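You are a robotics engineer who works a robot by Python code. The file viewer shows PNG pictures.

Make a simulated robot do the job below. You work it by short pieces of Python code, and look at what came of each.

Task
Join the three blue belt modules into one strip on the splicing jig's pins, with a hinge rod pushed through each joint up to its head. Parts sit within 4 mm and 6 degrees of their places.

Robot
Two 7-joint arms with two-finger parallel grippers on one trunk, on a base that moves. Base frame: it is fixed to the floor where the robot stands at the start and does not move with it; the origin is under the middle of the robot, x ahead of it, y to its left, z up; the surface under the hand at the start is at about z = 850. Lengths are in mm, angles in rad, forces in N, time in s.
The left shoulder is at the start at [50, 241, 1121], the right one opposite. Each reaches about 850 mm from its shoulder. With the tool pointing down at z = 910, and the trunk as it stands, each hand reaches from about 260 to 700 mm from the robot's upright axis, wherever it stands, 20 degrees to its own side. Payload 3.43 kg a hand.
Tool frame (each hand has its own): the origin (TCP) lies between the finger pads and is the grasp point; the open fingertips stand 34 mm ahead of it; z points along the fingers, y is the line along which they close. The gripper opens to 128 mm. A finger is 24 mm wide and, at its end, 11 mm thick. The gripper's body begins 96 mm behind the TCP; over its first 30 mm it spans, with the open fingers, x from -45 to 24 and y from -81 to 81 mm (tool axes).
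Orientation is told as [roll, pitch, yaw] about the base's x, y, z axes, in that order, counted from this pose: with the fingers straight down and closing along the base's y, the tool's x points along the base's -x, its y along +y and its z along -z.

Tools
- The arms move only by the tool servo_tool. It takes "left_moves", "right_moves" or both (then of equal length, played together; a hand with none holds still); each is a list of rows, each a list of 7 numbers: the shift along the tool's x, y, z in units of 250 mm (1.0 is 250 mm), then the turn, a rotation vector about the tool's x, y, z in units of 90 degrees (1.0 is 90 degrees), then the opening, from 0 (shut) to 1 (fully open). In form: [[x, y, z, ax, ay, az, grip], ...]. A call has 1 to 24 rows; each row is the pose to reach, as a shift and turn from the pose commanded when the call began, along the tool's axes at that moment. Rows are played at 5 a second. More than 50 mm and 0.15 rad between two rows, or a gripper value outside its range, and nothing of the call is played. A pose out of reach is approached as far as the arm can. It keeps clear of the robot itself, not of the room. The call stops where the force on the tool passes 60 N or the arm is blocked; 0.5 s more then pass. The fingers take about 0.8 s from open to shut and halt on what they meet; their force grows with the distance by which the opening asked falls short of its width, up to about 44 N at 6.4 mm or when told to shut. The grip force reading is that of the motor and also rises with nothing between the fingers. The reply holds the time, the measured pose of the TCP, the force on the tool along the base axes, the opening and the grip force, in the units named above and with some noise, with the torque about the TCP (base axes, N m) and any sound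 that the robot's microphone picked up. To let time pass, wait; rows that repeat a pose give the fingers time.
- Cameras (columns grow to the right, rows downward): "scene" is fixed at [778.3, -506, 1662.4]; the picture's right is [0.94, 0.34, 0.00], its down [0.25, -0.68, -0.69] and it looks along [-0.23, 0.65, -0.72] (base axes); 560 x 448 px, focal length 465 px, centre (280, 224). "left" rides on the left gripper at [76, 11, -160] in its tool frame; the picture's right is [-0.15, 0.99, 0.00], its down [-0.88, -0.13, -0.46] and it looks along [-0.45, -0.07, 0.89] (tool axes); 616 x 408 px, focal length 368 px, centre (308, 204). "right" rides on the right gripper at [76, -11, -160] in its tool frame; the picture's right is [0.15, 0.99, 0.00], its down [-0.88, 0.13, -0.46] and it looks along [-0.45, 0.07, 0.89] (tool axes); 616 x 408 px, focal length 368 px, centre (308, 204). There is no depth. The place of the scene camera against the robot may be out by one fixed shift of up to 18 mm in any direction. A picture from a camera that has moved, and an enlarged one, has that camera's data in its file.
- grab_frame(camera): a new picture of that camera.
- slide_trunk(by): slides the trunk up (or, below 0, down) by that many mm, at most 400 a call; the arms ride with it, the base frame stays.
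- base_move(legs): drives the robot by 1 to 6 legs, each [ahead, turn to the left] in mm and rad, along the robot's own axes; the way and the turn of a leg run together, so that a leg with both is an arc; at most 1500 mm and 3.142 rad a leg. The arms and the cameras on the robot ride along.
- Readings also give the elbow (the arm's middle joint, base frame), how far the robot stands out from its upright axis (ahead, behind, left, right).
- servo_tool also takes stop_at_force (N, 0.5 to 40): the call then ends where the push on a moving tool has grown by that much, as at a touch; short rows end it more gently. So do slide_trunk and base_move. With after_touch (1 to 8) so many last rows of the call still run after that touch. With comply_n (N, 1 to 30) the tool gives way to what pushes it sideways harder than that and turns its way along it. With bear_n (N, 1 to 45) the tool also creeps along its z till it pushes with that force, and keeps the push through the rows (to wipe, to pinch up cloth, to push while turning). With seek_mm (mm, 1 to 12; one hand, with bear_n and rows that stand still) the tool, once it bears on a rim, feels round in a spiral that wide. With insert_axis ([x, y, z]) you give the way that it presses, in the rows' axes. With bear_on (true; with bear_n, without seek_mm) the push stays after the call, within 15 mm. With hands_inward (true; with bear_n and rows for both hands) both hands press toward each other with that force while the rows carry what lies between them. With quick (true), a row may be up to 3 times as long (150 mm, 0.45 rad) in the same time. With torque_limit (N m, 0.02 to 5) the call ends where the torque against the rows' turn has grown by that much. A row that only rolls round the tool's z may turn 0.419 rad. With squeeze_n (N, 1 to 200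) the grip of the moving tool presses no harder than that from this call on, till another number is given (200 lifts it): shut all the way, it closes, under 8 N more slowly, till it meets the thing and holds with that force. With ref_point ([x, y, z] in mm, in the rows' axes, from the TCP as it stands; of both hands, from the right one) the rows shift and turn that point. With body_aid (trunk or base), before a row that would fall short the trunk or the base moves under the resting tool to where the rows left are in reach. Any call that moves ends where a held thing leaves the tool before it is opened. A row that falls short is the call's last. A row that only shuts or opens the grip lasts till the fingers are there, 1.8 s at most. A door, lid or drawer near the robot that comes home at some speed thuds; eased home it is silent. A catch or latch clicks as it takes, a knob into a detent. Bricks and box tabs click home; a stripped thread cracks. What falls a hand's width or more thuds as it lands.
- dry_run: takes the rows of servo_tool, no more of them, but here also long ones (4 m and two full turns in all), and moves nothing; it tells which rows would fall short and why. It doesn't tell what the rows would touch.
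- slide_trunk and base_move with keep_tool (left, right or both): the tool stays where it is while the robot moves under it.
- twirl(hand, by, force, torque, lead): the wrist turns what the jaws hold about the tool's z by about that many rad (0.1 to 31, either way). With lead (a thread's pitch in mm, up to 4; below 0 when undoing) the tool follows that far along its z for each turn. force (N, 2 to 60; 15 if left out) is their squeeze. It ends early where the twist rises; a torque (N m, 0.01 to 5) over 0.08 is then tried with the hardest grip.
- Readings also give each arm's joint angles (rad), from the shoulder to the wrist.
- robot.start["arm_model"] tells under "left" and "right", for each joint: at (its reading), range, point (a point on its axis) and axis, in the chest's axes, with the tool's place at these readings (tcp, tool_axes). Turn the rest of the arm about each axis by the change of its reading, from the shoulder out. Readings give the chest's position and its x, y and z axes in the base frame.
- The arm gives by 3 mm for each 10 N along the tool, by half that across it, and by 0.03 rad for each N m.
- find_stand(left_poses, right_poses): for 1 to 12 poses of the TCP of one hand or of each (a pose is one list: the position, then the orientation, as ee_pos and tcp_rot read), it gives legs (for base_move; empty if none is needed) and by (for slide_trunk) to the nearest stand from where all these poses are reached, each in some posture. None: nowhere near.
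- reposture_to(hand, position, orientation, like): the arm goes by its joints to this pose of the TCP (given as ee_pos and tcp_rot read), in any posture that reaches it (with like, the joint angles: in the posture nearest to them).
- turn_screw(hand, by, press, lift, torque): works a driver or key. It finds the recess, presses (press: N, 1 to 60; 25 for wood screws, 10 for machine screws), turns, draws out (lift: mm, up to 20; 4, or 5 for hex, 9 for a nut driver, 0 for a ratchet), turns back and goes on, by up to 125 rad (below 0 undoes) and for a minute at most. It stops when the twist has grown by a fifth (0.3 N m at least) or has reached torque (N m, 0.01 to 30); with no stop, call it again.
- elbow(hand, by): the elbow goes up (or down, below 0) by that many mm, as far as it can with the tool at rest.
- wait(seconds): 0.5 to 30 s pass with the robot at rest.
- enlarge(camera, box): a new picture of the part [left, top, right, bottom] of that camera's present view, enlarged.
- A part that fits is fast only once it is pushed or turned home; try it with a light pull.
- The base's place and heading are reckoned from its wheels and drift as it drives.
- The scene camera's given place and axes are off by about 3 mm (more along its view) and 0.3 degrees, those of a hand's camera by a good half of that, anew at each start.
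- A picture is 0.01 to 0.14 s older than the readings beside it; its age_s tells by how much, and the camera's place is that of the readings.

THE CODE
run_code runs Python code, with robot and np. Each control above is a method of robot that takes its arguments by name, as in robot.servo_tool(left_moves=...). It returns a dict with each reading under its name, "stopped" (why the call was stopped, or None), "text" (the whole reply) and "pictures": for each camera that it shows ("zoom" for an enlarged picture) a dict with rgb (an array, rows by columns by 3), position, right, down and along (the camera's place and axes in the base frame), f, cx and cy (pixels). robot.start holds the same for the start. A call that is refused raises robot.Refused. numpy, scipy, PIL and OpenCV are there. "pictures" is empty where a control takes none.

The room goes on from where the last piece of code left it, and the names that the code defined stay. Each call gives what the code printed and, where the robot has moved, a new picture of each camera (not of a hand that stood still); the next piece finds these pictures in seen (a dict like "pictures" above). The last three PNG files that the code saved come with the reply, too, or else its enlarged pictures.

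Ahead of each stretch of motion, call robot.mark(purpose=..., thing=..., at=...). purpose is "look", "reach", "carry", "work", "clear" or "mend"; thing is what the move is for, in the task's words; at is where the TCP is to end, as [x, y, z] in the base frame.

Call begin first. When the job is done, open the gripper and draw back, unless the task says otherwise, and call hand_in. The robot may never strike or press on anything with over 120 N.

Request:
begin()

```text
The code runs in /workdir/runs/start0.
time: 0.0
left_ee_pos: [411.0, 298.2, 1158.4]
left_tcp_rot: [0.0, -0.001, 0.001]
left_wrist_force: [0.4, -0.3, -0.3]
left_torque: [-0.01, -0.04, -0.02]
left_finger_gap: 127.8
left_grip_force: 0.1
left_joint angles: [-0.374, 2.407, 0.738, 1.59, 2.346, -1.709, 0.543]
left_elbow: [150.8, 437.4, 1336.9]
right_ee_pos: [436.1, -63.5, 1099.6]
right_tcp_rot: [0.001, -0.001, -0.001]
right_wrist_force: [0.6, -0.8, 0.8]
right_torque: [0.02, 0.0, 0.0]
right_finger_gap: 128.3
right_grip_force: 0.0
right_joint angles: [1.96, 0.337, -1.407, 1.489, -1.213, 1.878, -1.902]
right_elbow: [324.3, -324.5, 1235.5]
trunk travel left (down, up): [-292.0, 109.0]
robot x, y, heading: [-1.4, -1.9, -0.003]
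stands out: [481.0, 280.0, 514.0, 389.0]
chest position: [0.2, -0.4, 1121.7]
chest axes: [[1.0, 0.0, 0.0], [0.0, 1.0, 0.0], [0.0, 0.0, 1.0]]
at 0 s; pictures: scene, right, left
```

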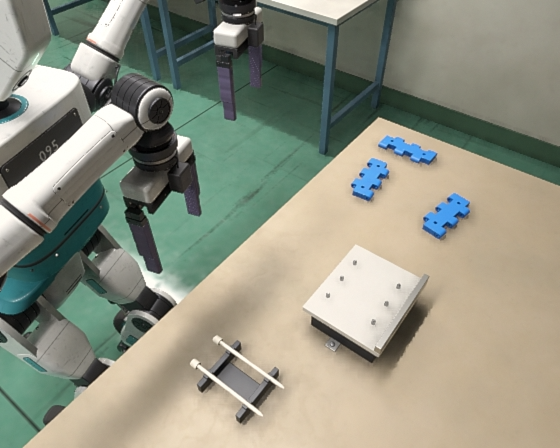

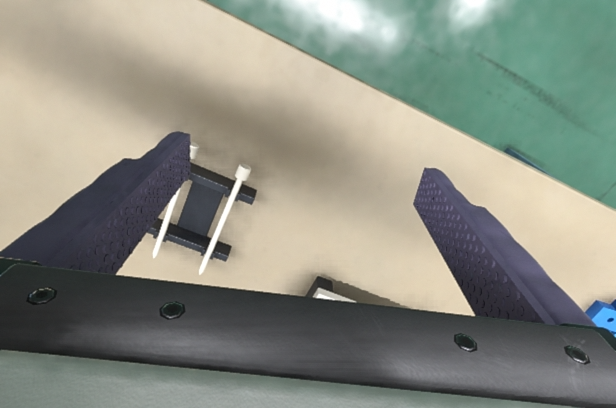

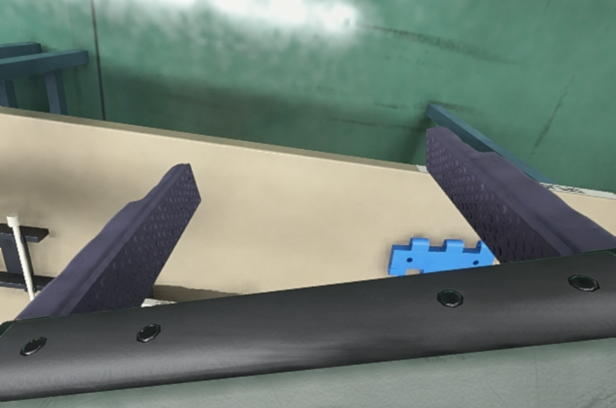

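```python
print(robot.start.keys())
for k,v in robot.start['pictures'].items():
    print(k,{a:b for a,b in v.items() if a!='rgb'})
print(robot.start['arm_model'])
z1=robot.enlarge(camera='scene',box=[335,120,485,250])
z2=robot.enlarge(camera='scene',box=[290,235,440,370])
z3=robot.enlarge(camera='scene',box=[180,325,295,430])
for z in (z1,z2,z3):
    print({a:(b if a!='rgb' else b.shape) for a,b in z['pictures']['zoom'].items()})
```

```text
dict_keys(['stopped', 'text', 'time', 'left_ee_pos', 'left_tcp_rot', 'left_wrist_force', 'left_torque', 'left_finger_gap', 'left_grip_force', 'left_joint angles', 'left_elbow', 'right_ee_pos', 'right_tcp_rot', 'right_wrist_force', 'right_torque', 'right_finger_gap', 'right_grip_force', 'right_joint angles', 'right_elbow', 'trunk travel left (down, up)', 'robot x, y, heading', 'stands out', 'chest position', 'chest axes', 'pictures', 'arm_model'])
scene {'position': array([ 778.3, -506. , 1662.4]), 'right': array([0.9401, 0.341 , 0.    ]), 'down': array([ 0.2472, -0.6813, -0.689 ]), 'along': array([-0.235 ,  0.6477, -0.7248]), 'f': 464.9, 'cx': 280.0, 'cy': 224.0, 'age_s': 0.084}
right {'position': array([ 361. ,  -72.7, 1258.1]), 'right': array([-1.442e-01,  9.895e-01,  2.000e-04]), 'down': array([0.8804, 0.1283, 0.4566]), 'along': array([ 0.4518,  0.066 , -0.8897]), 'f': 368.0, 'cx': 308.0, 'cy': 204.0, 'age_s': 0.094}
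left {'position': array([ 334.3,  310.4, 1316.1]), 'right': array([ 1.455e-01,  9.893e-01, -6.000e-04]), 'down': array([ 0.8809, -0.1293,  0.4553]), 'along': array([ 0.4504, -0.0667, -0.8904]), 'f': 368.0, 'cx': 308.0, 'cy': 204.0, 'age_s': 0.089}
{'left': {'at': [-0.3735, 2.40629, 0.7381, 1.58982, 2.34642, -1.70815, 0.5435], 'range': [[-1.15192, 2.96706], [-0.40143, 2.56563], [-2.56563, 2.56563], [0.03491, 2.51327], [-2.86234, 2.86234], [-2.00713, 2.00713], [-3.00197, 3.00197]], 'point': [[50.0, 176.8, 0.0], [50.0, 241.2, 0.0], [75.2, 303.5, 64.2], [151.0, 439.1, 217.1], [238.1, 403.2, 244.1], [411.1, 298.8, 272.1], [411.1, 298.8, 217.1]], 'axis': [[0.0, -1.0, 0.0], [0.931, 0.0, -0.3649], [-0.2706, -0.6708, -0.6905], [0.4454, 0.5486, -0.7075], [-0.8481, 0.5118, -0.1371], [-0.5167, -0.8562, 0.0005], [0.0, 0.0005, 1.0]], 'slides': [False, False, False, False, False, False, False], 'tcp': [411.1, 298.7, 36.1], 'tool_axes': [[-1.0, -0.0006, 0.0], [-0.0006, 1.0, -0.0005], [0.0, -0.0005, -1.0]]}, 'right': {'at': [1.95966, 0.3365, -1.40691, 1.48789, -1.21283, 1.87815, -1.90258], 'range': [[-1.15192, 2.96706], [-0.40143, 2.56563], [-2.56563, 2.56563], [0.03491, 2.51327], [-2.86234, 2.86234], [-2.00713, 2.00713], [-3.00197, 3.00197]], 'point': [[50.0, -176.7, 0.0], [50.0, -241.1, 0.0], [131.2, -271.9, 33.3], [325.6, -324.9, 116.4], [372.4, -246.5, 152.2], [435.9, -62.8, 214.0], [435.9, -62.8, 159.0]], 'axis': [[0.0, -1.0, 0.0], [0.3791, 0.0, -0.9254], [0.8735, -0.3302, 0.3578], [-0.4239, -0.154, 0.8925], [0.3111, 0.9007, 0.3032], [-0.9452, 0.3264, 0.0001], [0.0001, 0.0006, -1.0]], 'slides': [False, False, False, False, False, False, False], 'tcp': [435.9, -62.6, -22.0], 'tool_axes': [[-1.0, 0.0008, -0.0001], [0.0008, 1.0, 0.0006], [0.0001, 0.0006, -1.0]]}}
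{'position': array([ 778.3, -506. , 1662.4]), 'right': array([0.9401, 0.341 , 0.    ]), 'down': array([ 0.2472, -0.6813, -0.689 ]), 'along': array([-0.235 ,  0.6477, -0.7248]), 'f': 1601.9, 'cx': -168.0, 'cy': 358.4, 'age_s': 0.084, 'rgb': (448, 560, 3)}
{'position': array([ 778.3, -506. , 1662.4]), 'right': array([0.9401, 0.341 , 0.    ]), 'down': array([ 0.2472, -0.6813, -0.689 ]), 'along': array([-0.235 ,  0.6477, -0.7248]), 'f': 1542.6, 'cx': -2.1, 'cy': -36.5, 'age_s': 0.084, 'rgb': (448, 560, 3)}
{'position': array([ 778.3, -506. , 1662.4]), 'right': array([0.9401, 0.341 , 0.    ]), 'down': array([ 0.2472, -0.6813, -0.689 ]), 'along': array([-0.235 ,  0.6477, -0.7248]), 'f': 1983.4, 'cx': 461.3, 'cy': -430.9, 'age_s': 0.084, 'rgb': (448, 560, 3)}
at 0 s; pictures: 002_zoom.png, 003_zoom.png, 004_zoom.png
```

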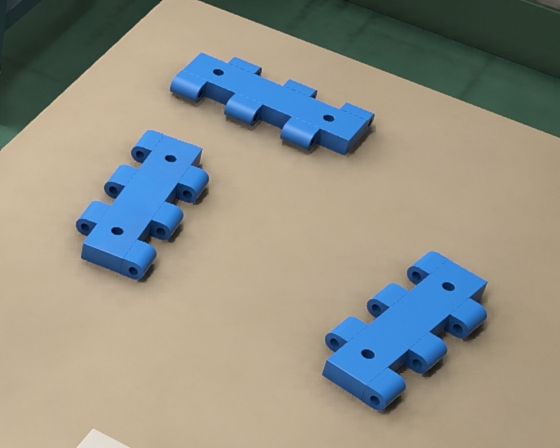

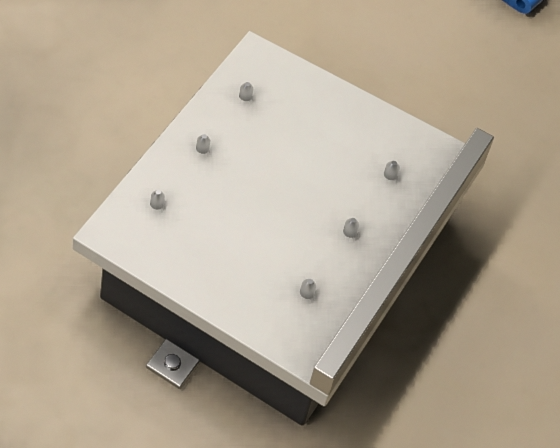

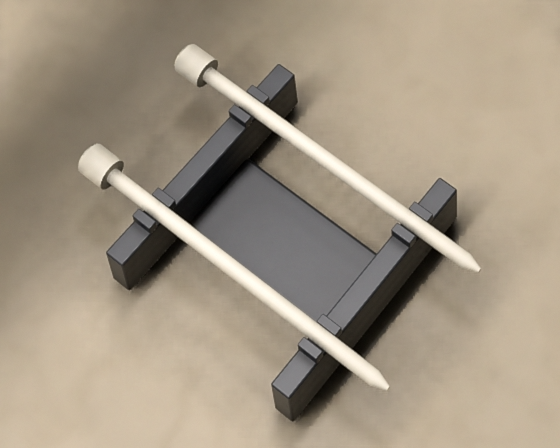

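```python
from PIL import Image, ImageDraw
import cv2
from scipy.spatial.transform import Rotation as Rot
from scipy.optimize import least_squares
np.set_printoptions(precision=2,suppress=True,linewidth=150)
def ray(c,u,v):
    d=np.array(c['along'])+np.array(c['right'])*(u-c['cx'])/c['f']+np.array(c['down'])*(v-c['cy'])/c['f']
    return np.array(c['position'],float),d/np.linalg.norm(d)
def onz(c,u,v,z):
    p,d=ray(c,u,v); return p+d*(z-p[2])/d[2]
def proj(c,P):
    q=np.array(P,float)-np.array(c['position'])
    w=q@np.array(c['along'])
    return np.stack([c['cx']+c['f']*(q@np.array(c['right']))/w, c['cy']+c['f']*(q@np.array(c['down']))/w],-1)
def tri(obs):
    A=np.zeros((3,3));b=np.zeros(3)
    for c,u,v in obs:
        p,d=ray(c,u,v);M=np.eye(3)-np.outer(d,d);A+=M;b+=M@p
    P=np.linalg.solve(A,b)
    return P,[np.linalg.norm(np.cross(P-ray(c,u,v)[0],ray(c,u,v)[1])) for c,u,v in obs]
def zoom(cam,box): return robot.enlarge(camera=cam,box=box)['pictures']['zoom']
def save(c,name,s=1):
    im=Image.fromarray(c['rgb'] if isinstance(c,dict) else c)
    if s!=1: im=im.resize((int(im.width*s),int(im.height*s)),Image.LANCZOS)
    im.save(name)
S1,S2,S3=[z['pictures']['zoom'] for z in (z1,z2,z3)]
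ZA=zoom('scene',[370,120,445,180]); ZB=zoom('scene',[335,150,410,210]); ZC=zoom('scene',[410,185,485,245])
for z in (ZA,ZB,ZC): print(z['f'],z['cx'],z['cy'])
save(ZA,'a.png',2);save(ZB,'b.png',2);save(ZC,'c.png',2)
```

```text
3470.9 -672.0 776.5
3470.9 -410.7 552.5
3470.9 -970.7 291.2
at 0 s; pictures: a.png, b.png, c.png
```

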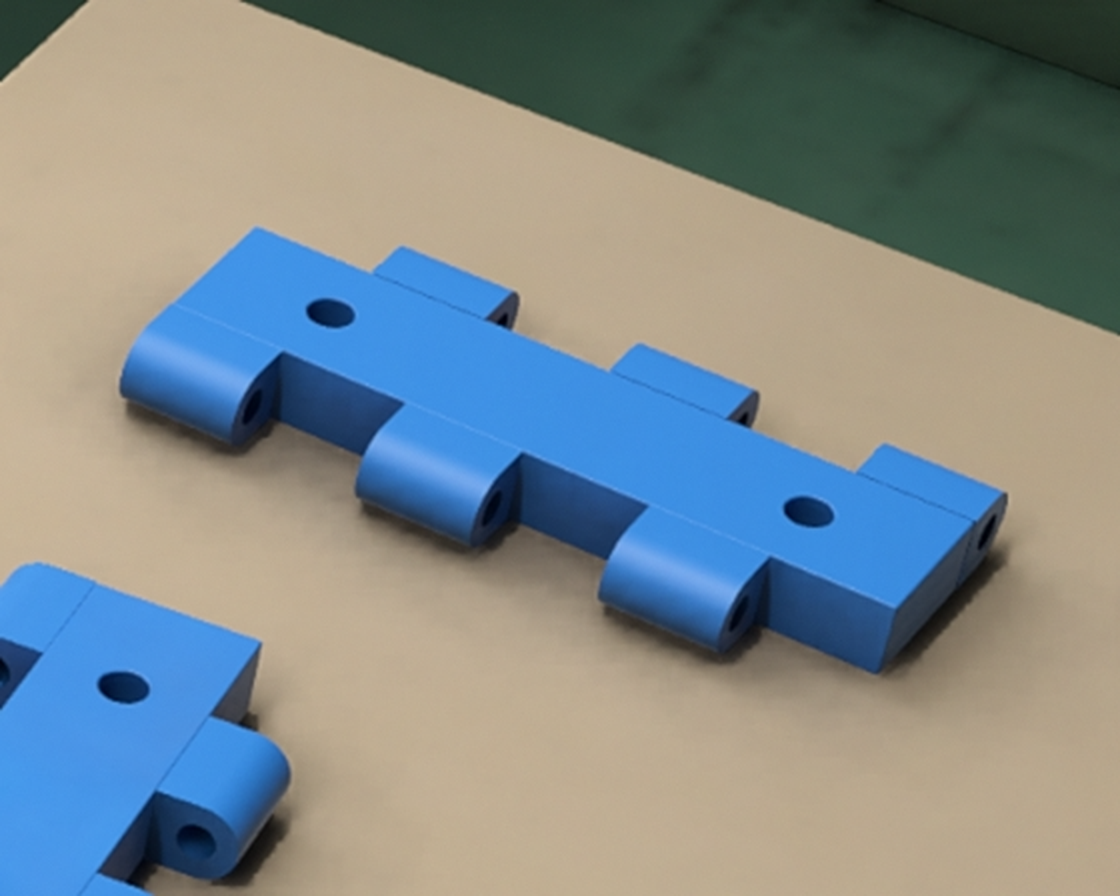

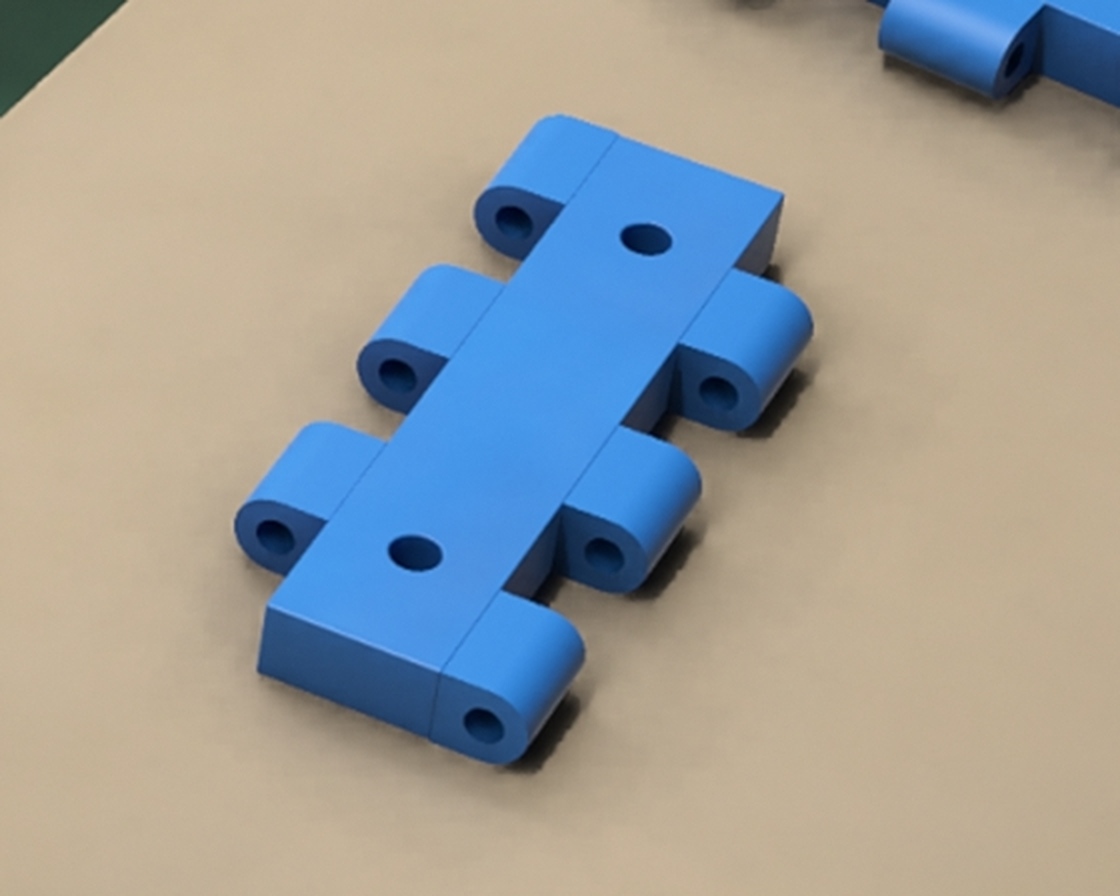

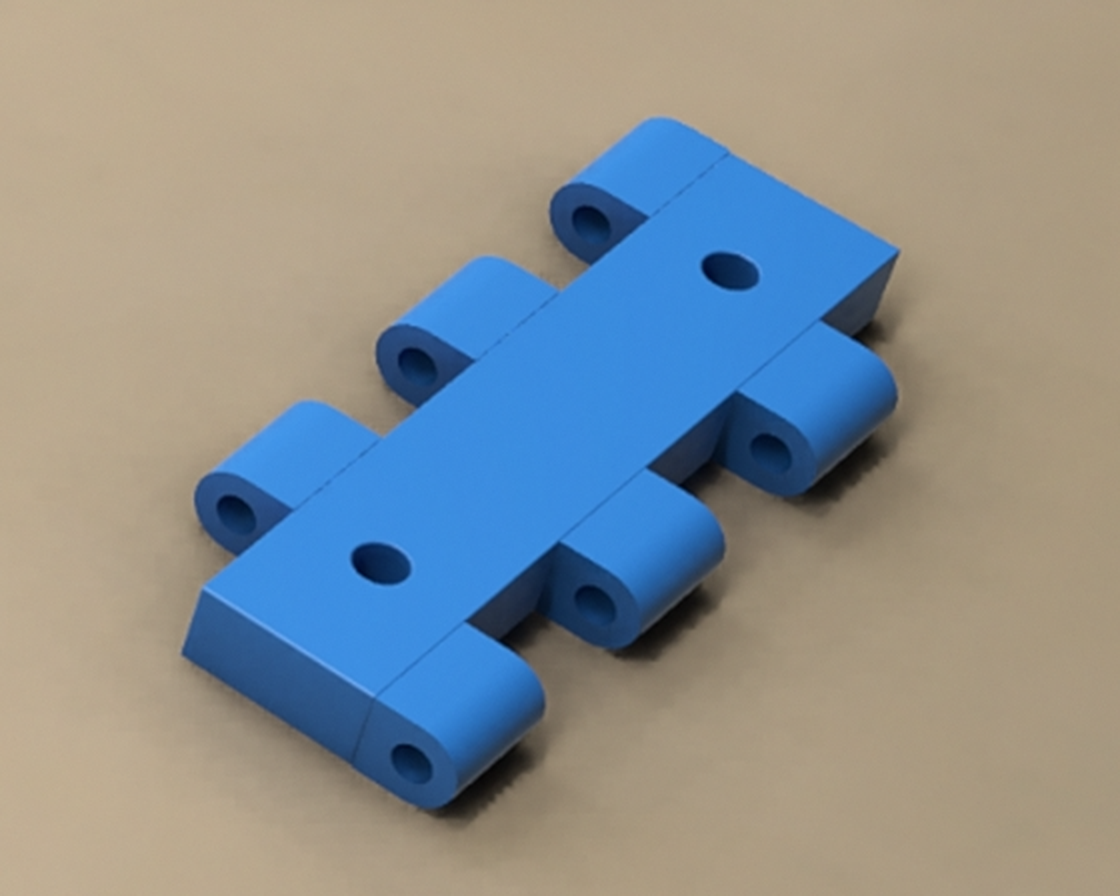

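```python
def h2(c,pts,z): return np.array([onz(c,u/2,v/2,z) for u,v in pts])
for nm,c,holes,corn,bot in [('A',ZA,[(330,313),(808,512)],[(257,228),(173,304),(895,609),(976,521)],(878,673)),
    ('B',ZB,[(646,239),(415,553)],[(619,134),(783,195),(267,603),(442,671)],(258,671)),
    ('C',ZC,[(730,271),(381,564)],[(729,151),(899,250),(204,587),(375,698)],(182,655))]:
    H=h2(c,holes,864);K=h2(c,corn,864)
    print(nm,H,np.linalg.norm(H[0]-H[1]),H.mean(0),np.degrees(np.arctan2(*(H[1]-H[0])[[1,0]])))
    print(K,[round(np.linalg.norm(K[i]-K[j]),1) for i in range(4) for j in range(i)])
    for zb in (846,848,850): print(' bottom',h2(c,[bot],zb))
ZJ1=zoom('scene',[300,240,375,305]);ZJ2=zoom('scene',[355,268,435,360]);
ZR=zoom('right',[130,130,290,290]);ZL=zoom('left',[370,210,510,300]);
save(ZJ1,'a.png',2);save(ZJ2,'b.png',2);save(ZR,'c.png',2)
```

```text
A [[708.7  623.99 864.  ]
 [803.18 593.15 864.  ]] 99.38350534208438 [755.94 608.57 864.  ] -18.077140680312795
[[690.33 646.46 864.  ]
 [679.92 616.59 864.  ]
 [822.08 569.74 864.  ]
 [832.74 601.02 864.  ]] [np.float64(31.6), np.float64(152.4), np.float64(149.7), np.float64(149.5), np.float64(153.6), np.float64(33.0)]
 bottom [[822.59 573.92 846.  ]]
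 bottom [[822.48 571.28 848.  ]]
 bottom [[822.37 568.63 850.  ]]
B [[694.42 499.77 864.  ]
 [674.37 402.74 864.  ]] 99.07830565135443 [684.4  451.26 864.  ] -101.67655838127811
[[683.64 527.86 864.  ]
 [715.22 520.6  864.  ]
 [653.53 381.66 864.  ]
 [685.36 375.12 864.  ]] [np.float64(32.4), np.float64(149.3), np.float64(152.0), np.float64(152.7), np.float64(148.5), np.float64(32.5)]
 bottom [[653.42 384.16 846.  ]]
 bottom [[653.73 381.98 848.  ]]
 bottom [[654.04 379.8  850.  ]]
C [[911.41 425.41 864.  ]
 [865.39 337.25 864.  ]] 99.44663348131165 [888.4  381.33 864.  ] -117.5696715877289
[[908.58 455.4  864.  ]
 [937.36 440.17 864.  ]
 [839.62 322.54 864.  ]
 [868.11 307.44 864.  ]] [np.float64(32.6), np.float64(149.7), np.float64(152.9), np.float64(153.4), np.float64(149.7), np.float64(32.2)]
 bottom [[839.81 324.76 846.  ]]
 bottom [[839.66 322.73 848.  ]]
 bottom [[839.51 320.69 850.  ]]
at 0 s; pictures: a.png, b.png, c.png
```

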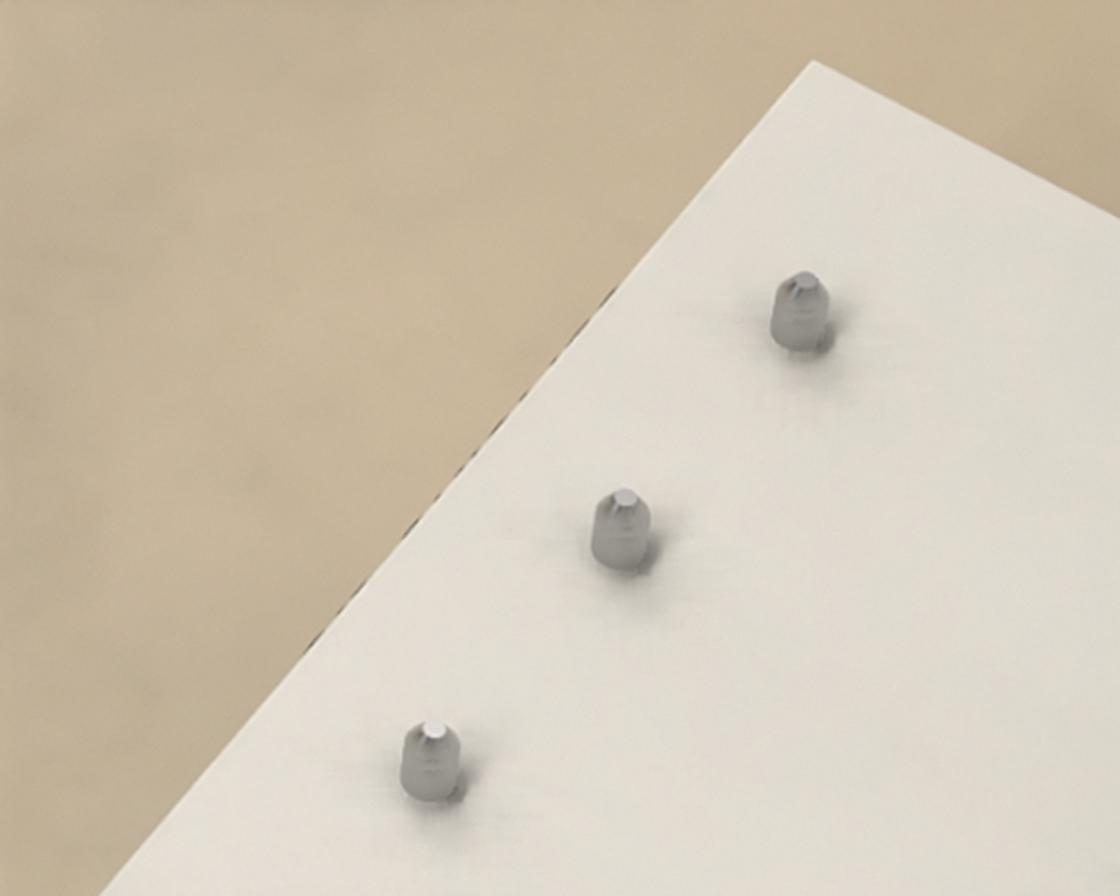

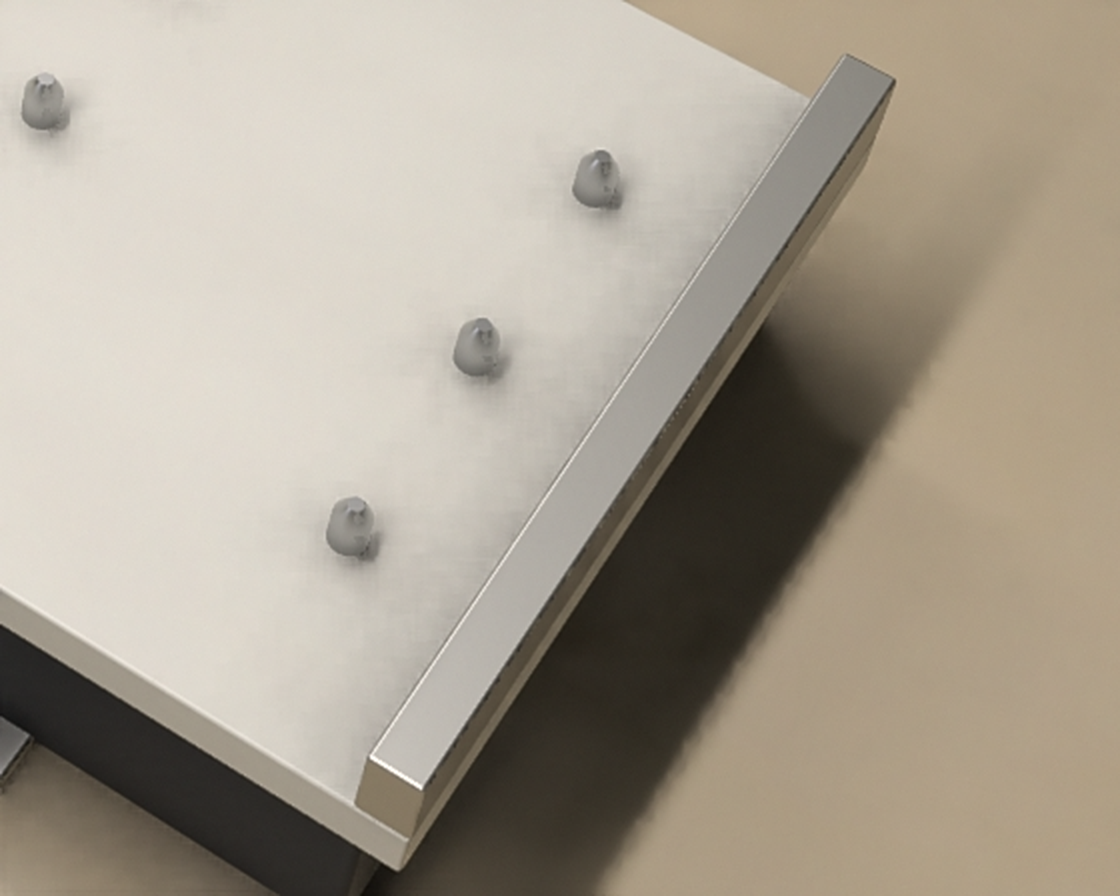

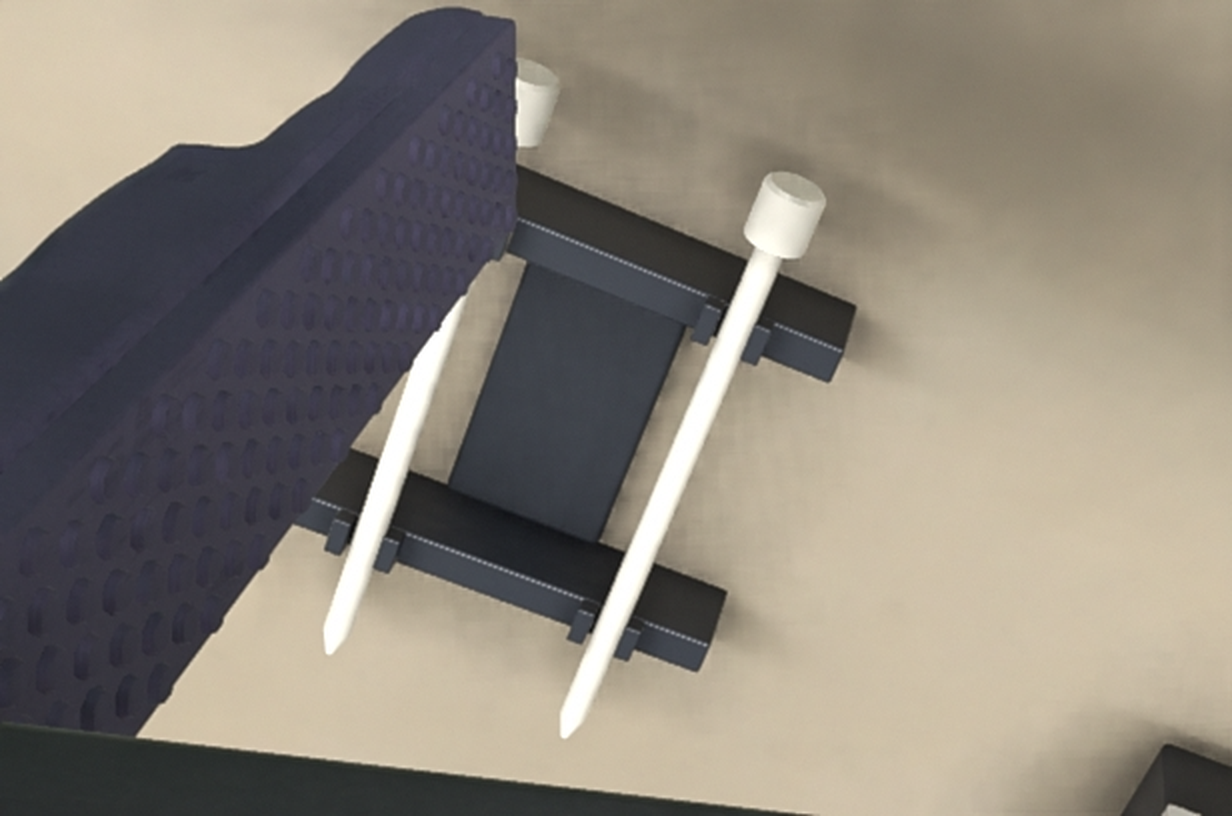

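```python
pairs=[((479,269),(565,736)),((387,387),(330,652)),((279,64),(843,350)),((294,72),(830,381)),((441,178),(708,646)),((457,188),(697,671))]
for a,b in pairs:
    print(tri([(S3,*a),(ZR,b[0]/2,b[1]/2)]))
ZL2=zoom('left',[0,200,170,320])
ZG=zoom('scene',[110,170,230,280])
save(ZL,'a.png',2);save(ZL2,'b.png',2);save(ZG,'c.png',2)
```

```text
(array([ 668.36, -170.26,  881.06]), [np.float64(5.0017861517446685), np.float64(5.001786151744786)])
(array([ 650.99, -227.45,  880.8 ]), [np.float64(5.214203947370228), np.float64(5.214203947370452)])
(array([ 553.26, -110.42,  876.68]), [np.float64(4.972428097031914), np.float64(4.972428097031877)])
(array([ 561.19, -112.47,  877.68]), [np.float64(4.741781438436182), np.float64(4.741781438436318)])
(array([ 639.09, -136.67,  876.97]), [np.float64(4.748947617798761), np.float64(4.7489476177987235)])
(array([ 646.95, -138.85,  877.21]), [np.float64(4.582210267165391), np.float64(4.582210267165356)])
at 0 s; pictures: a.png, b.png, c.png
```

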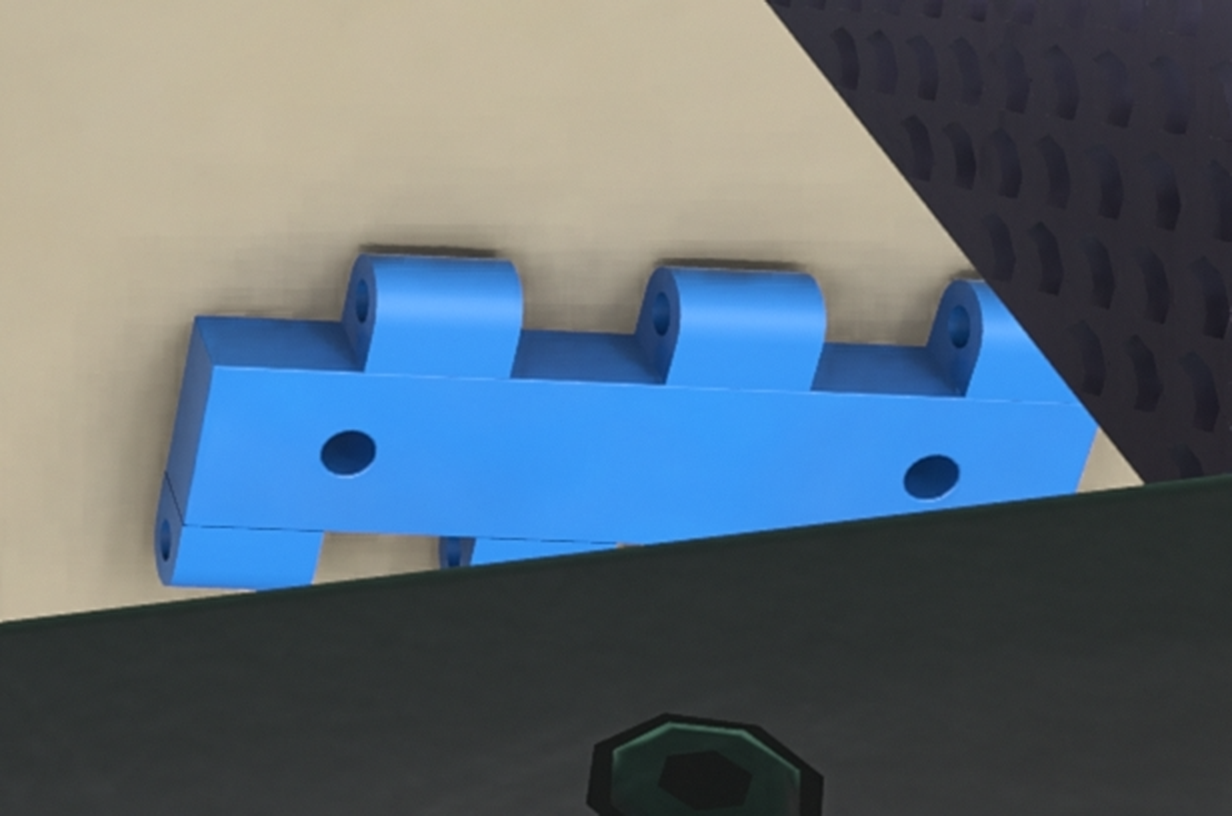

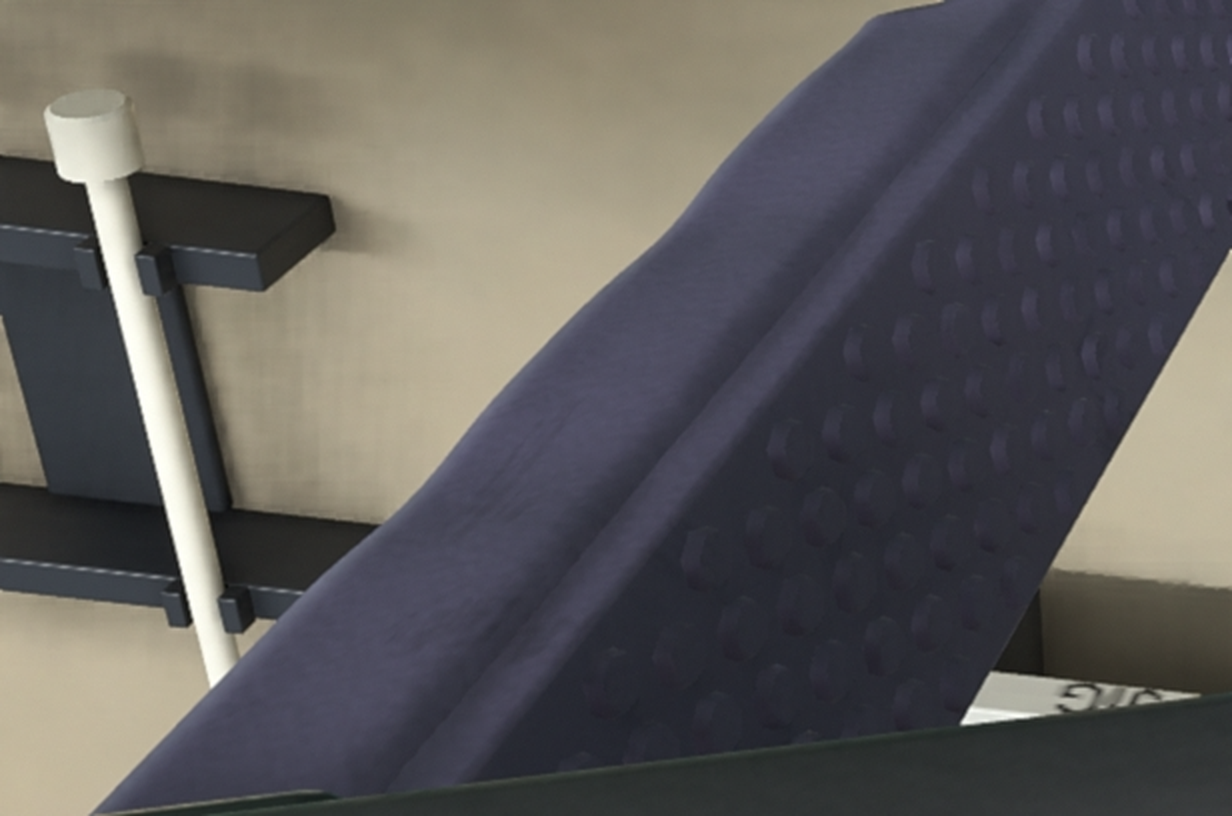

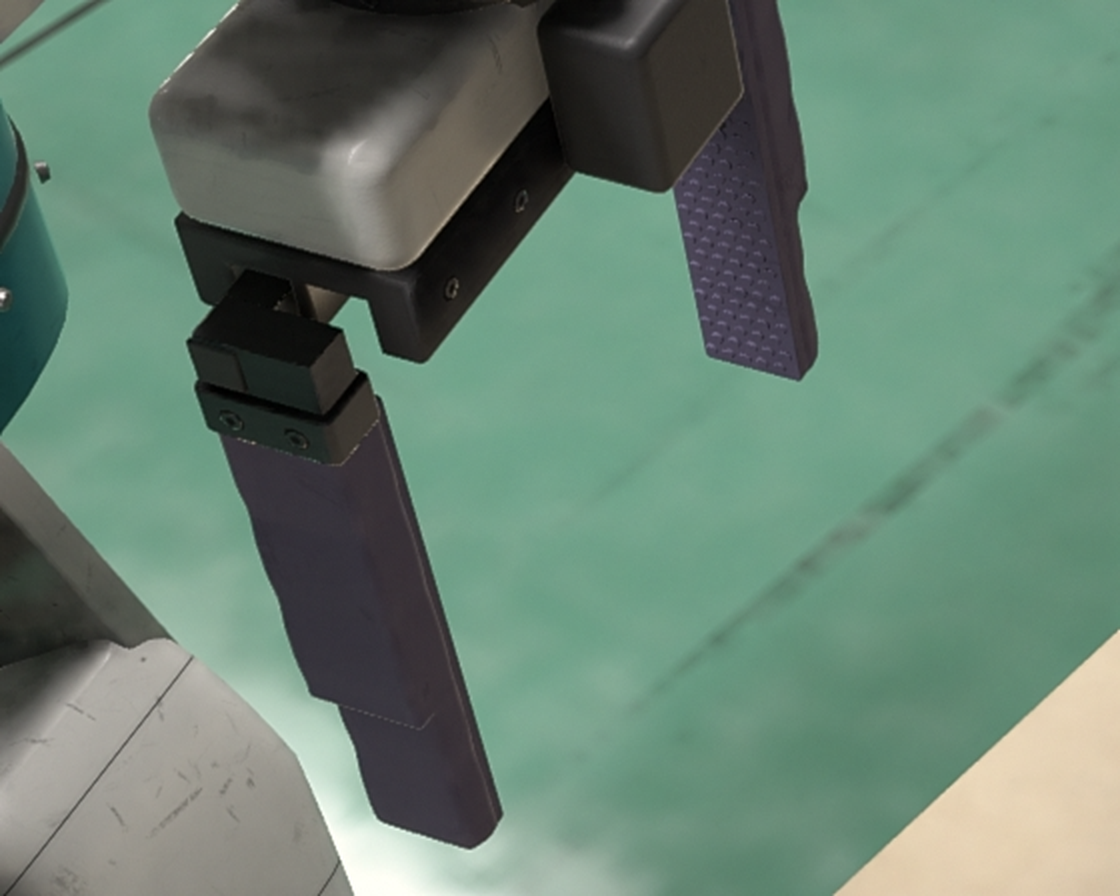

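```python
R0=np.diag([-1.,1,-1])
def Rtool(rpy): return Rot.from_euler('xyz',rpy).as_matrix()@R0
def pose(r,h): return np.array(r[h+'_ee_pos'],float),Rtool(r[h+'_tcp_rot'])
pR,RR=pose(robot.start,'right');pL,RL=pose(robot.start,'left')
for x in (12,-12):
  for y in (64,-64,-75):
    print(x,y,2*proj(ZG,pR+RR@np.array([x,y,34])), proj(robot.start['pictures']['right'],pR+RR@np.array([x,y,34])), proj(robot.start['pictures']['left'],pL+RL@np.array([x,y,34])))
print(tri([(ZL2,258/2,254/2),(ZR,843/2,350/2)]))
print(tri([(ZL2,263/2,291/2),(ZR,830/2,381/2)]))
print(tri([(ZL2,330/2,195/2),(ZR,857/2,306/2)]))
print(tri([(ZL2,88/2,104/2),(ZR,795/2,189/2)]))
for a,b in [((646,239),(931,477)),((415,553),(348,453)),((267,603),(213,366)),((442,671),(184,525)),((258,671),(196,317))]:
    print(tri([(ZB,a[0]/2,a[1]/2),(ZL,b[0]/2,b[1]/2)]), onz(ZL,b[0]/2,b[1]/2,866))
ZG2=zoom('scene',[195,40,295,130])
ZLt=zoom('left',[150,100,470,230]);ZRt=zoom('right',[150,100,470,230])
save(ZG2,'a.png',2);save(ZLt,'b.png',2);save(ZRt,'c.png',2)
```

```text
12 64 [737.34 343.4 ] [421.89 162.93] [421.86 134.63]
12 -64 [441.41 767.07] [189.26 130.05] [189.77 167.46]
12 -75 [412.94 807.82] [168.33 127.1 ] [170.73 170.15]
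-12 64 [834.36 369.54] [410.22 201.1 ] [422.18 175.82]
-12 -64 [546.84 799.26] [189.27 171.49] [201.67 205.36]
-12 -75 [519.17 840.63] [169.44 168.83] [183.54 207.79]
(array([ 554.99, -106.51,  876.94]), [np.float64(1.3996907999225114), np.float64(1.3996907999225554)])
(array([ 562.94, -108.73,  878.  ]), [np.float64(1.2146519790103774), np.float64(1.2146519790104298)])
(array([ 554.88, -106.23,  853.49]), [np.float64(1.4194387803877706), np.float64(1.4194387803880966)])
(array([ 515.43, -119.36,  881.07]), [np.float64(1.810650146364534), np.float64(1.8106501463645572)])
(array([695.92, 509.24, 861.04]), [np.float64(4.142260910910596), np.float64(4.142260910910755)]) [696.2  510.58 866.  ]
(array([676.13, 410.83, 861.35]), [np.float64(4.133691168111522), np.float64(4.133691168111439)]) [676.82 412.68 866.  ]
(array([655.17, 389.02, 861.43]), [np.float64(3.8371113863153745), np.float64(3.8371113863155246)]) [655.75 390.78 866.  ]
(array([687.21, 382.61, 861.56]), [np.float64(4.018812552671359), np.float64(4.018812552671216)]) [687.89 384.55 866.  ]
(array([655.58, 389.19, 845.69]), [np.float64(4.06840787648645), np.float64(4.06840787648624)]) [645.56 388.38 866.  ]
at 0 s; pictures: a.png, b.png, c.png
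```

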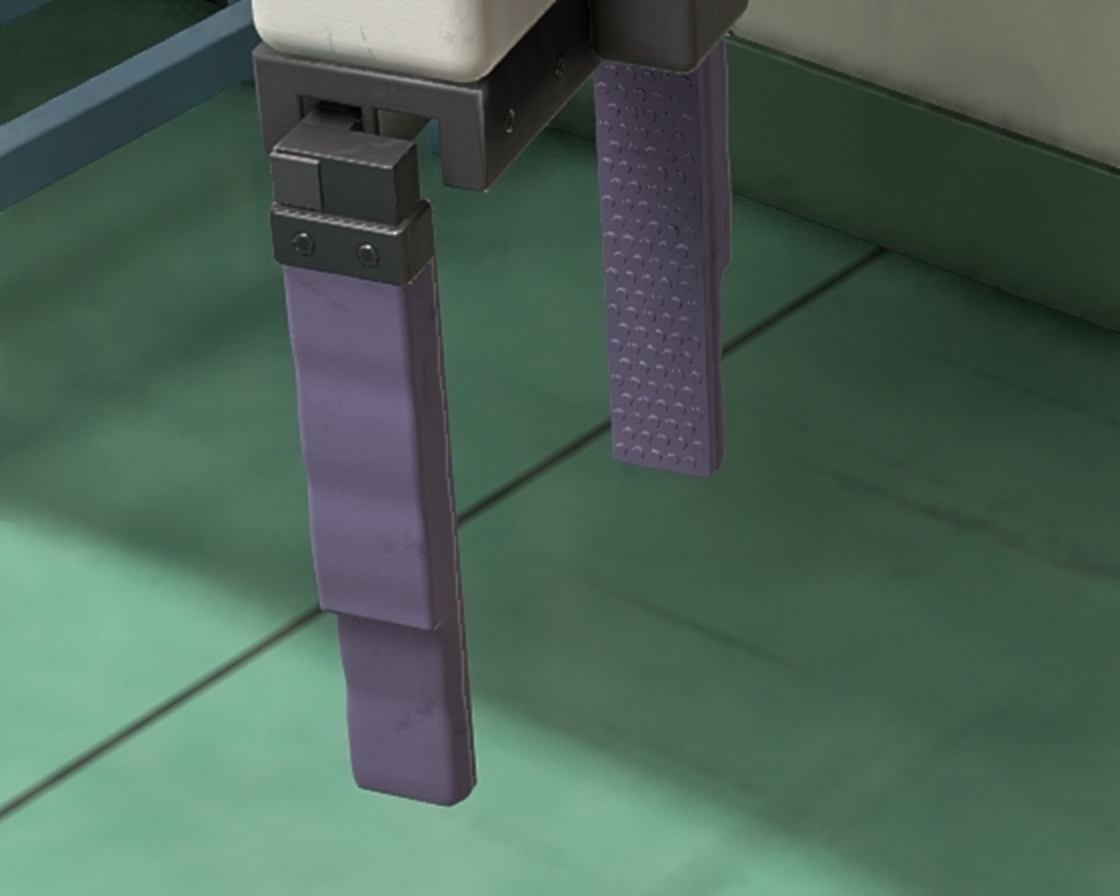

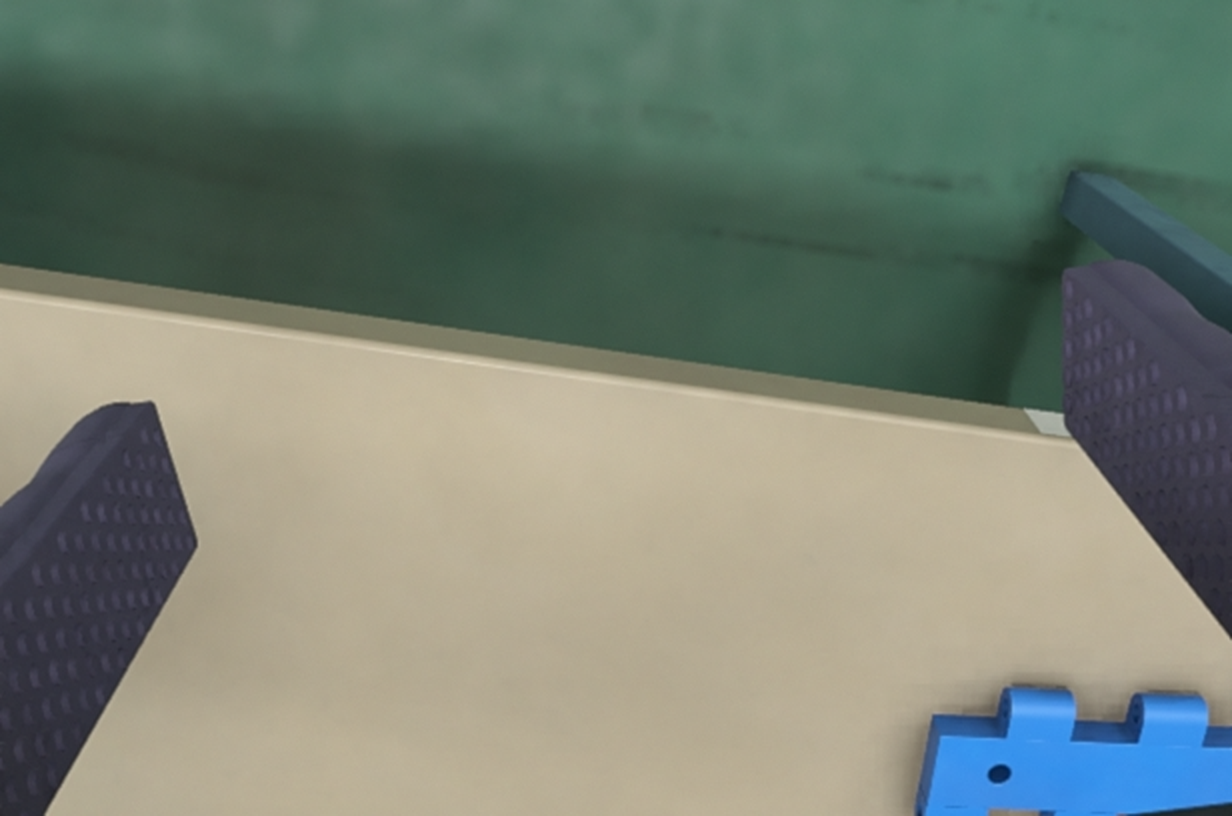

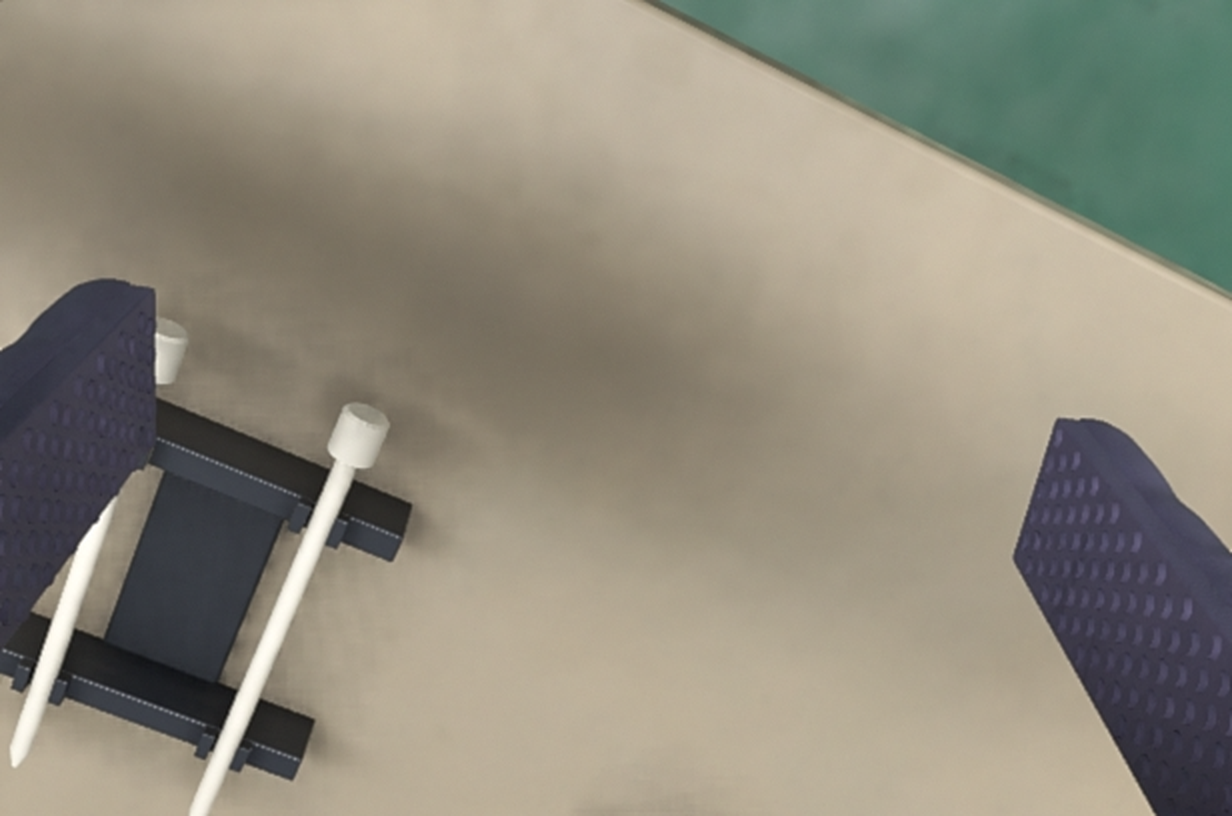

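```python
OBS=[] # (camname, camdict, pointname or fixed xyz, u, v, sigma in native px)
F0={'scene':464.9,'left':368.,'right':368.}
def add(cn,c,name,u,v,s=2,sig=0.4): OBS.append((cn,{k:c[k] for k in c if k!='rgb'},name,u/s,v/s,sig))
def corr(c,x):
    B=np.stack([c['right'],c['down'],c['along']],1); U,_,Vt=np.linalg.svd(B);B=U@Vt
    B2=B@Rot.from_rotvec(x[3:6]).as_matrix()
    d=dict(c);d['position']=np.array(c['position'])+B@x[:3];d['right'],d['down'],d['along']=B2.T;d['f']=c['f']*(1+x[6])
    return d
for n,(a,b) in zip(['tip1','tip2','rk1','rk2','rk3','rk4'],pairs):
    add('scene',S3,n,*a,s=1);add('right',ZR,n,*b)
add('left',ZL2,'rk1',258,254);add('left',ZL2,'rk2',263,291);add('left',ZL2,'rk1b',330,195);add('right',ZR,'rk1b',857,306)
add('left',ZL2,'head1',88,104);add('right',ZR,'head1',795,189)
for n,(a,b) in zip(['Bh1','Bh2','Bc1','Bc2','Bc1b'],[((646,239),(931,477)),((415,553),(348,453)),((267,603),(213,366)),((442,671),(184,525)),((258,671),(196,317))]):
    add('scene',ZB,n,*a,sig=.25);add('left',ZL,n,*b,sig=.3)
def ft(p,R,x,y): return p+R@np.array([x,y,34.])
w=11.7
add('scene',ZG,ft(pR,RR,w,64),707,355,sig=.7);add('scene',ZG,ft(pR,RR,-w,64),801,380,sig=.7)
add('scene',ZG2,ft(pL,RL,w,64),612,461,sig=.7);add('scene',ZG2,ft(pL,RL,-w,64),711,477,sig=.7)
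for (x,y),uv in zip([(w,64),(-w,64),(w,-64),(-w,-64)],[(1063,269),(1065,427),(153,401),(198,545)]): add('left',ZLt,ft(pL,RL,x,y),*uv,sig=1.2)
for (x,y),uv in zip([(w,64),(-w,64),(w,-64),(-w,-64)],[(1057,418),(1013,559),(155,288),(156,443)]): add('right',ZRt,ft(pR,RR,x,y),*uv,sig=1.2)
CN=['scene','left','right']
PRI={'scene':np.array([9,9,10,.005,.005,.005,.004]),'left':np.array([1.7,1.7,3,.003,.003,.003,.004]),'right':np.array([1.7,1.7,3,.003,.003,.003,.004])}
CAL={k:np.zeros(7) for k in CN}
def bundle(extra=None,verbose=True):
    names=sorted({o[2] for o in OBS if isinstance(o[2],str)})
    P0=[]
    for n in names:
        ob=[(corr(o[1],CAL[o[0]]),o[3],o[4]) for o in OBS if isinstance(o[2],str) and o[2]==n]
        P0.append(tri(ob)[0] if len(ob)>1 else onz(*ob[0],880))
    x0=np.r_[np.concatenate([CAL[k] for k in CN]),np.ravel(P0)]
    def res(x):
        cal={k:x[7*i:7*i+7] for i,k in enumerate(CN)};P=dict(zip(names,x[21:].reshape(-1,3)))
        r=[]
        for cn,c,n,u,v,s in OBS:
            r+=list((proj(corr(c,cal[cn]),P[n] if isinstance(n,str) else n)-[u,v])*F0[cn]/c['f']/s)
        for k in CN: r+=list(cal[k]/PRI[k])
        if extra: r+=list(extra(P))
        return np.array(r)
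    s=least_squares(res,x0,x_scale='jac')
    for i,k in enumerate(CN): CAL[k]=s.x[7*i:7*i+7]
    P=dict(zip(names,s.x[21:].reshape(-1,3)))
    if verbose:
        for k in CN: print(k,CAL[k][:3],np.degrees(CAL[k][3:6]),round(CAL[k][6],4))
        for n in names: print(n,P[n])
        print('res',s.fun)
    return P
PT=bundle(lambda P:[(P['rk1b'][2]-P['Bc1b'][2])/0.7])
print(pL+RL@[76,11,-160],pR+RR@[76,-11,-160])
```

```text
scene [ 9.63 -0.38 -2.43] [ 0.18 -0.14 -0.12] -0.0006
left [-1.15  2.3   3.39] [-0.03  0.    0.16] 0.0004
right [-0.87 -1.97  1.11] [-0.02 -0.05 -0.04] -0.0004
Bc1 [658.67 388.61 865.83]
Bc1b [659.1  388.82 850.32]
Bc2 [690.71 382.31 865.74]
Bh1 [699.41 507.97 865.75]
Bh2 [679.67 410.32 865.76]
head1 [ 516.78 -121.05  877.97]
rk1 [ 556.33 -108.21  873.84]
rk1b [ 556.28 -107.9   850.35]
rk2 [ 564.3  -110.37  874.96]
rk3 [ 642.83 -134.69  873.87]
rk4 [ 650.73 -136.93  874.11]
tip1 [ 672.4  -168.44  878.05]
tip2 [ 654.8  -225.88  877.97]
res [ 0.09 -0.07 -0.06 -0.06  0.45 -0.26 -0.27 -0.29  0.39 -0.15 -0.12  0.03  0.01  0.04 -0.03  0.44 -0.23  0.18  0.15  0.14 -0.49  0.38  0.31  0.31
 -0.11 -0.27 -0.09 -0.53  0.02 -0.22 -0.06  0.16  0.07  0.55  0.06 -0.45 -0.1   0.11  0.06  0.07  0.08 -0.07 -0.05 -0.05 -0.28  0.22  0.16  0.17
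 -0.13  0.1   0.08  0.08  0.15 -0.17 -0.11 -0.08  0.16  0.2   0.13  0.3   0.18 -0.82 -0.22 -0.48 -0.19  0.12 -0.46  0.2   0.06  0.08  0.24  0.38
 -0.23 -0.69 -0.35 -0.19  0.33 -0.03  0.06  0.1   1.07 -0.04 -0.24  0.63 -0.49 -0.41 -0.16 -0.67  1.35  1.13 -0.18  0.    0.91  0.09 -0.51 -1.16
  0.37 -0.09 -0.31 -0.22 -0.1   0.04]
[ 334.83  309.12 1318.32] [ 359.93  -74.58 1259.51]
at 0 s; pictures: none, as the robot has not moved
```

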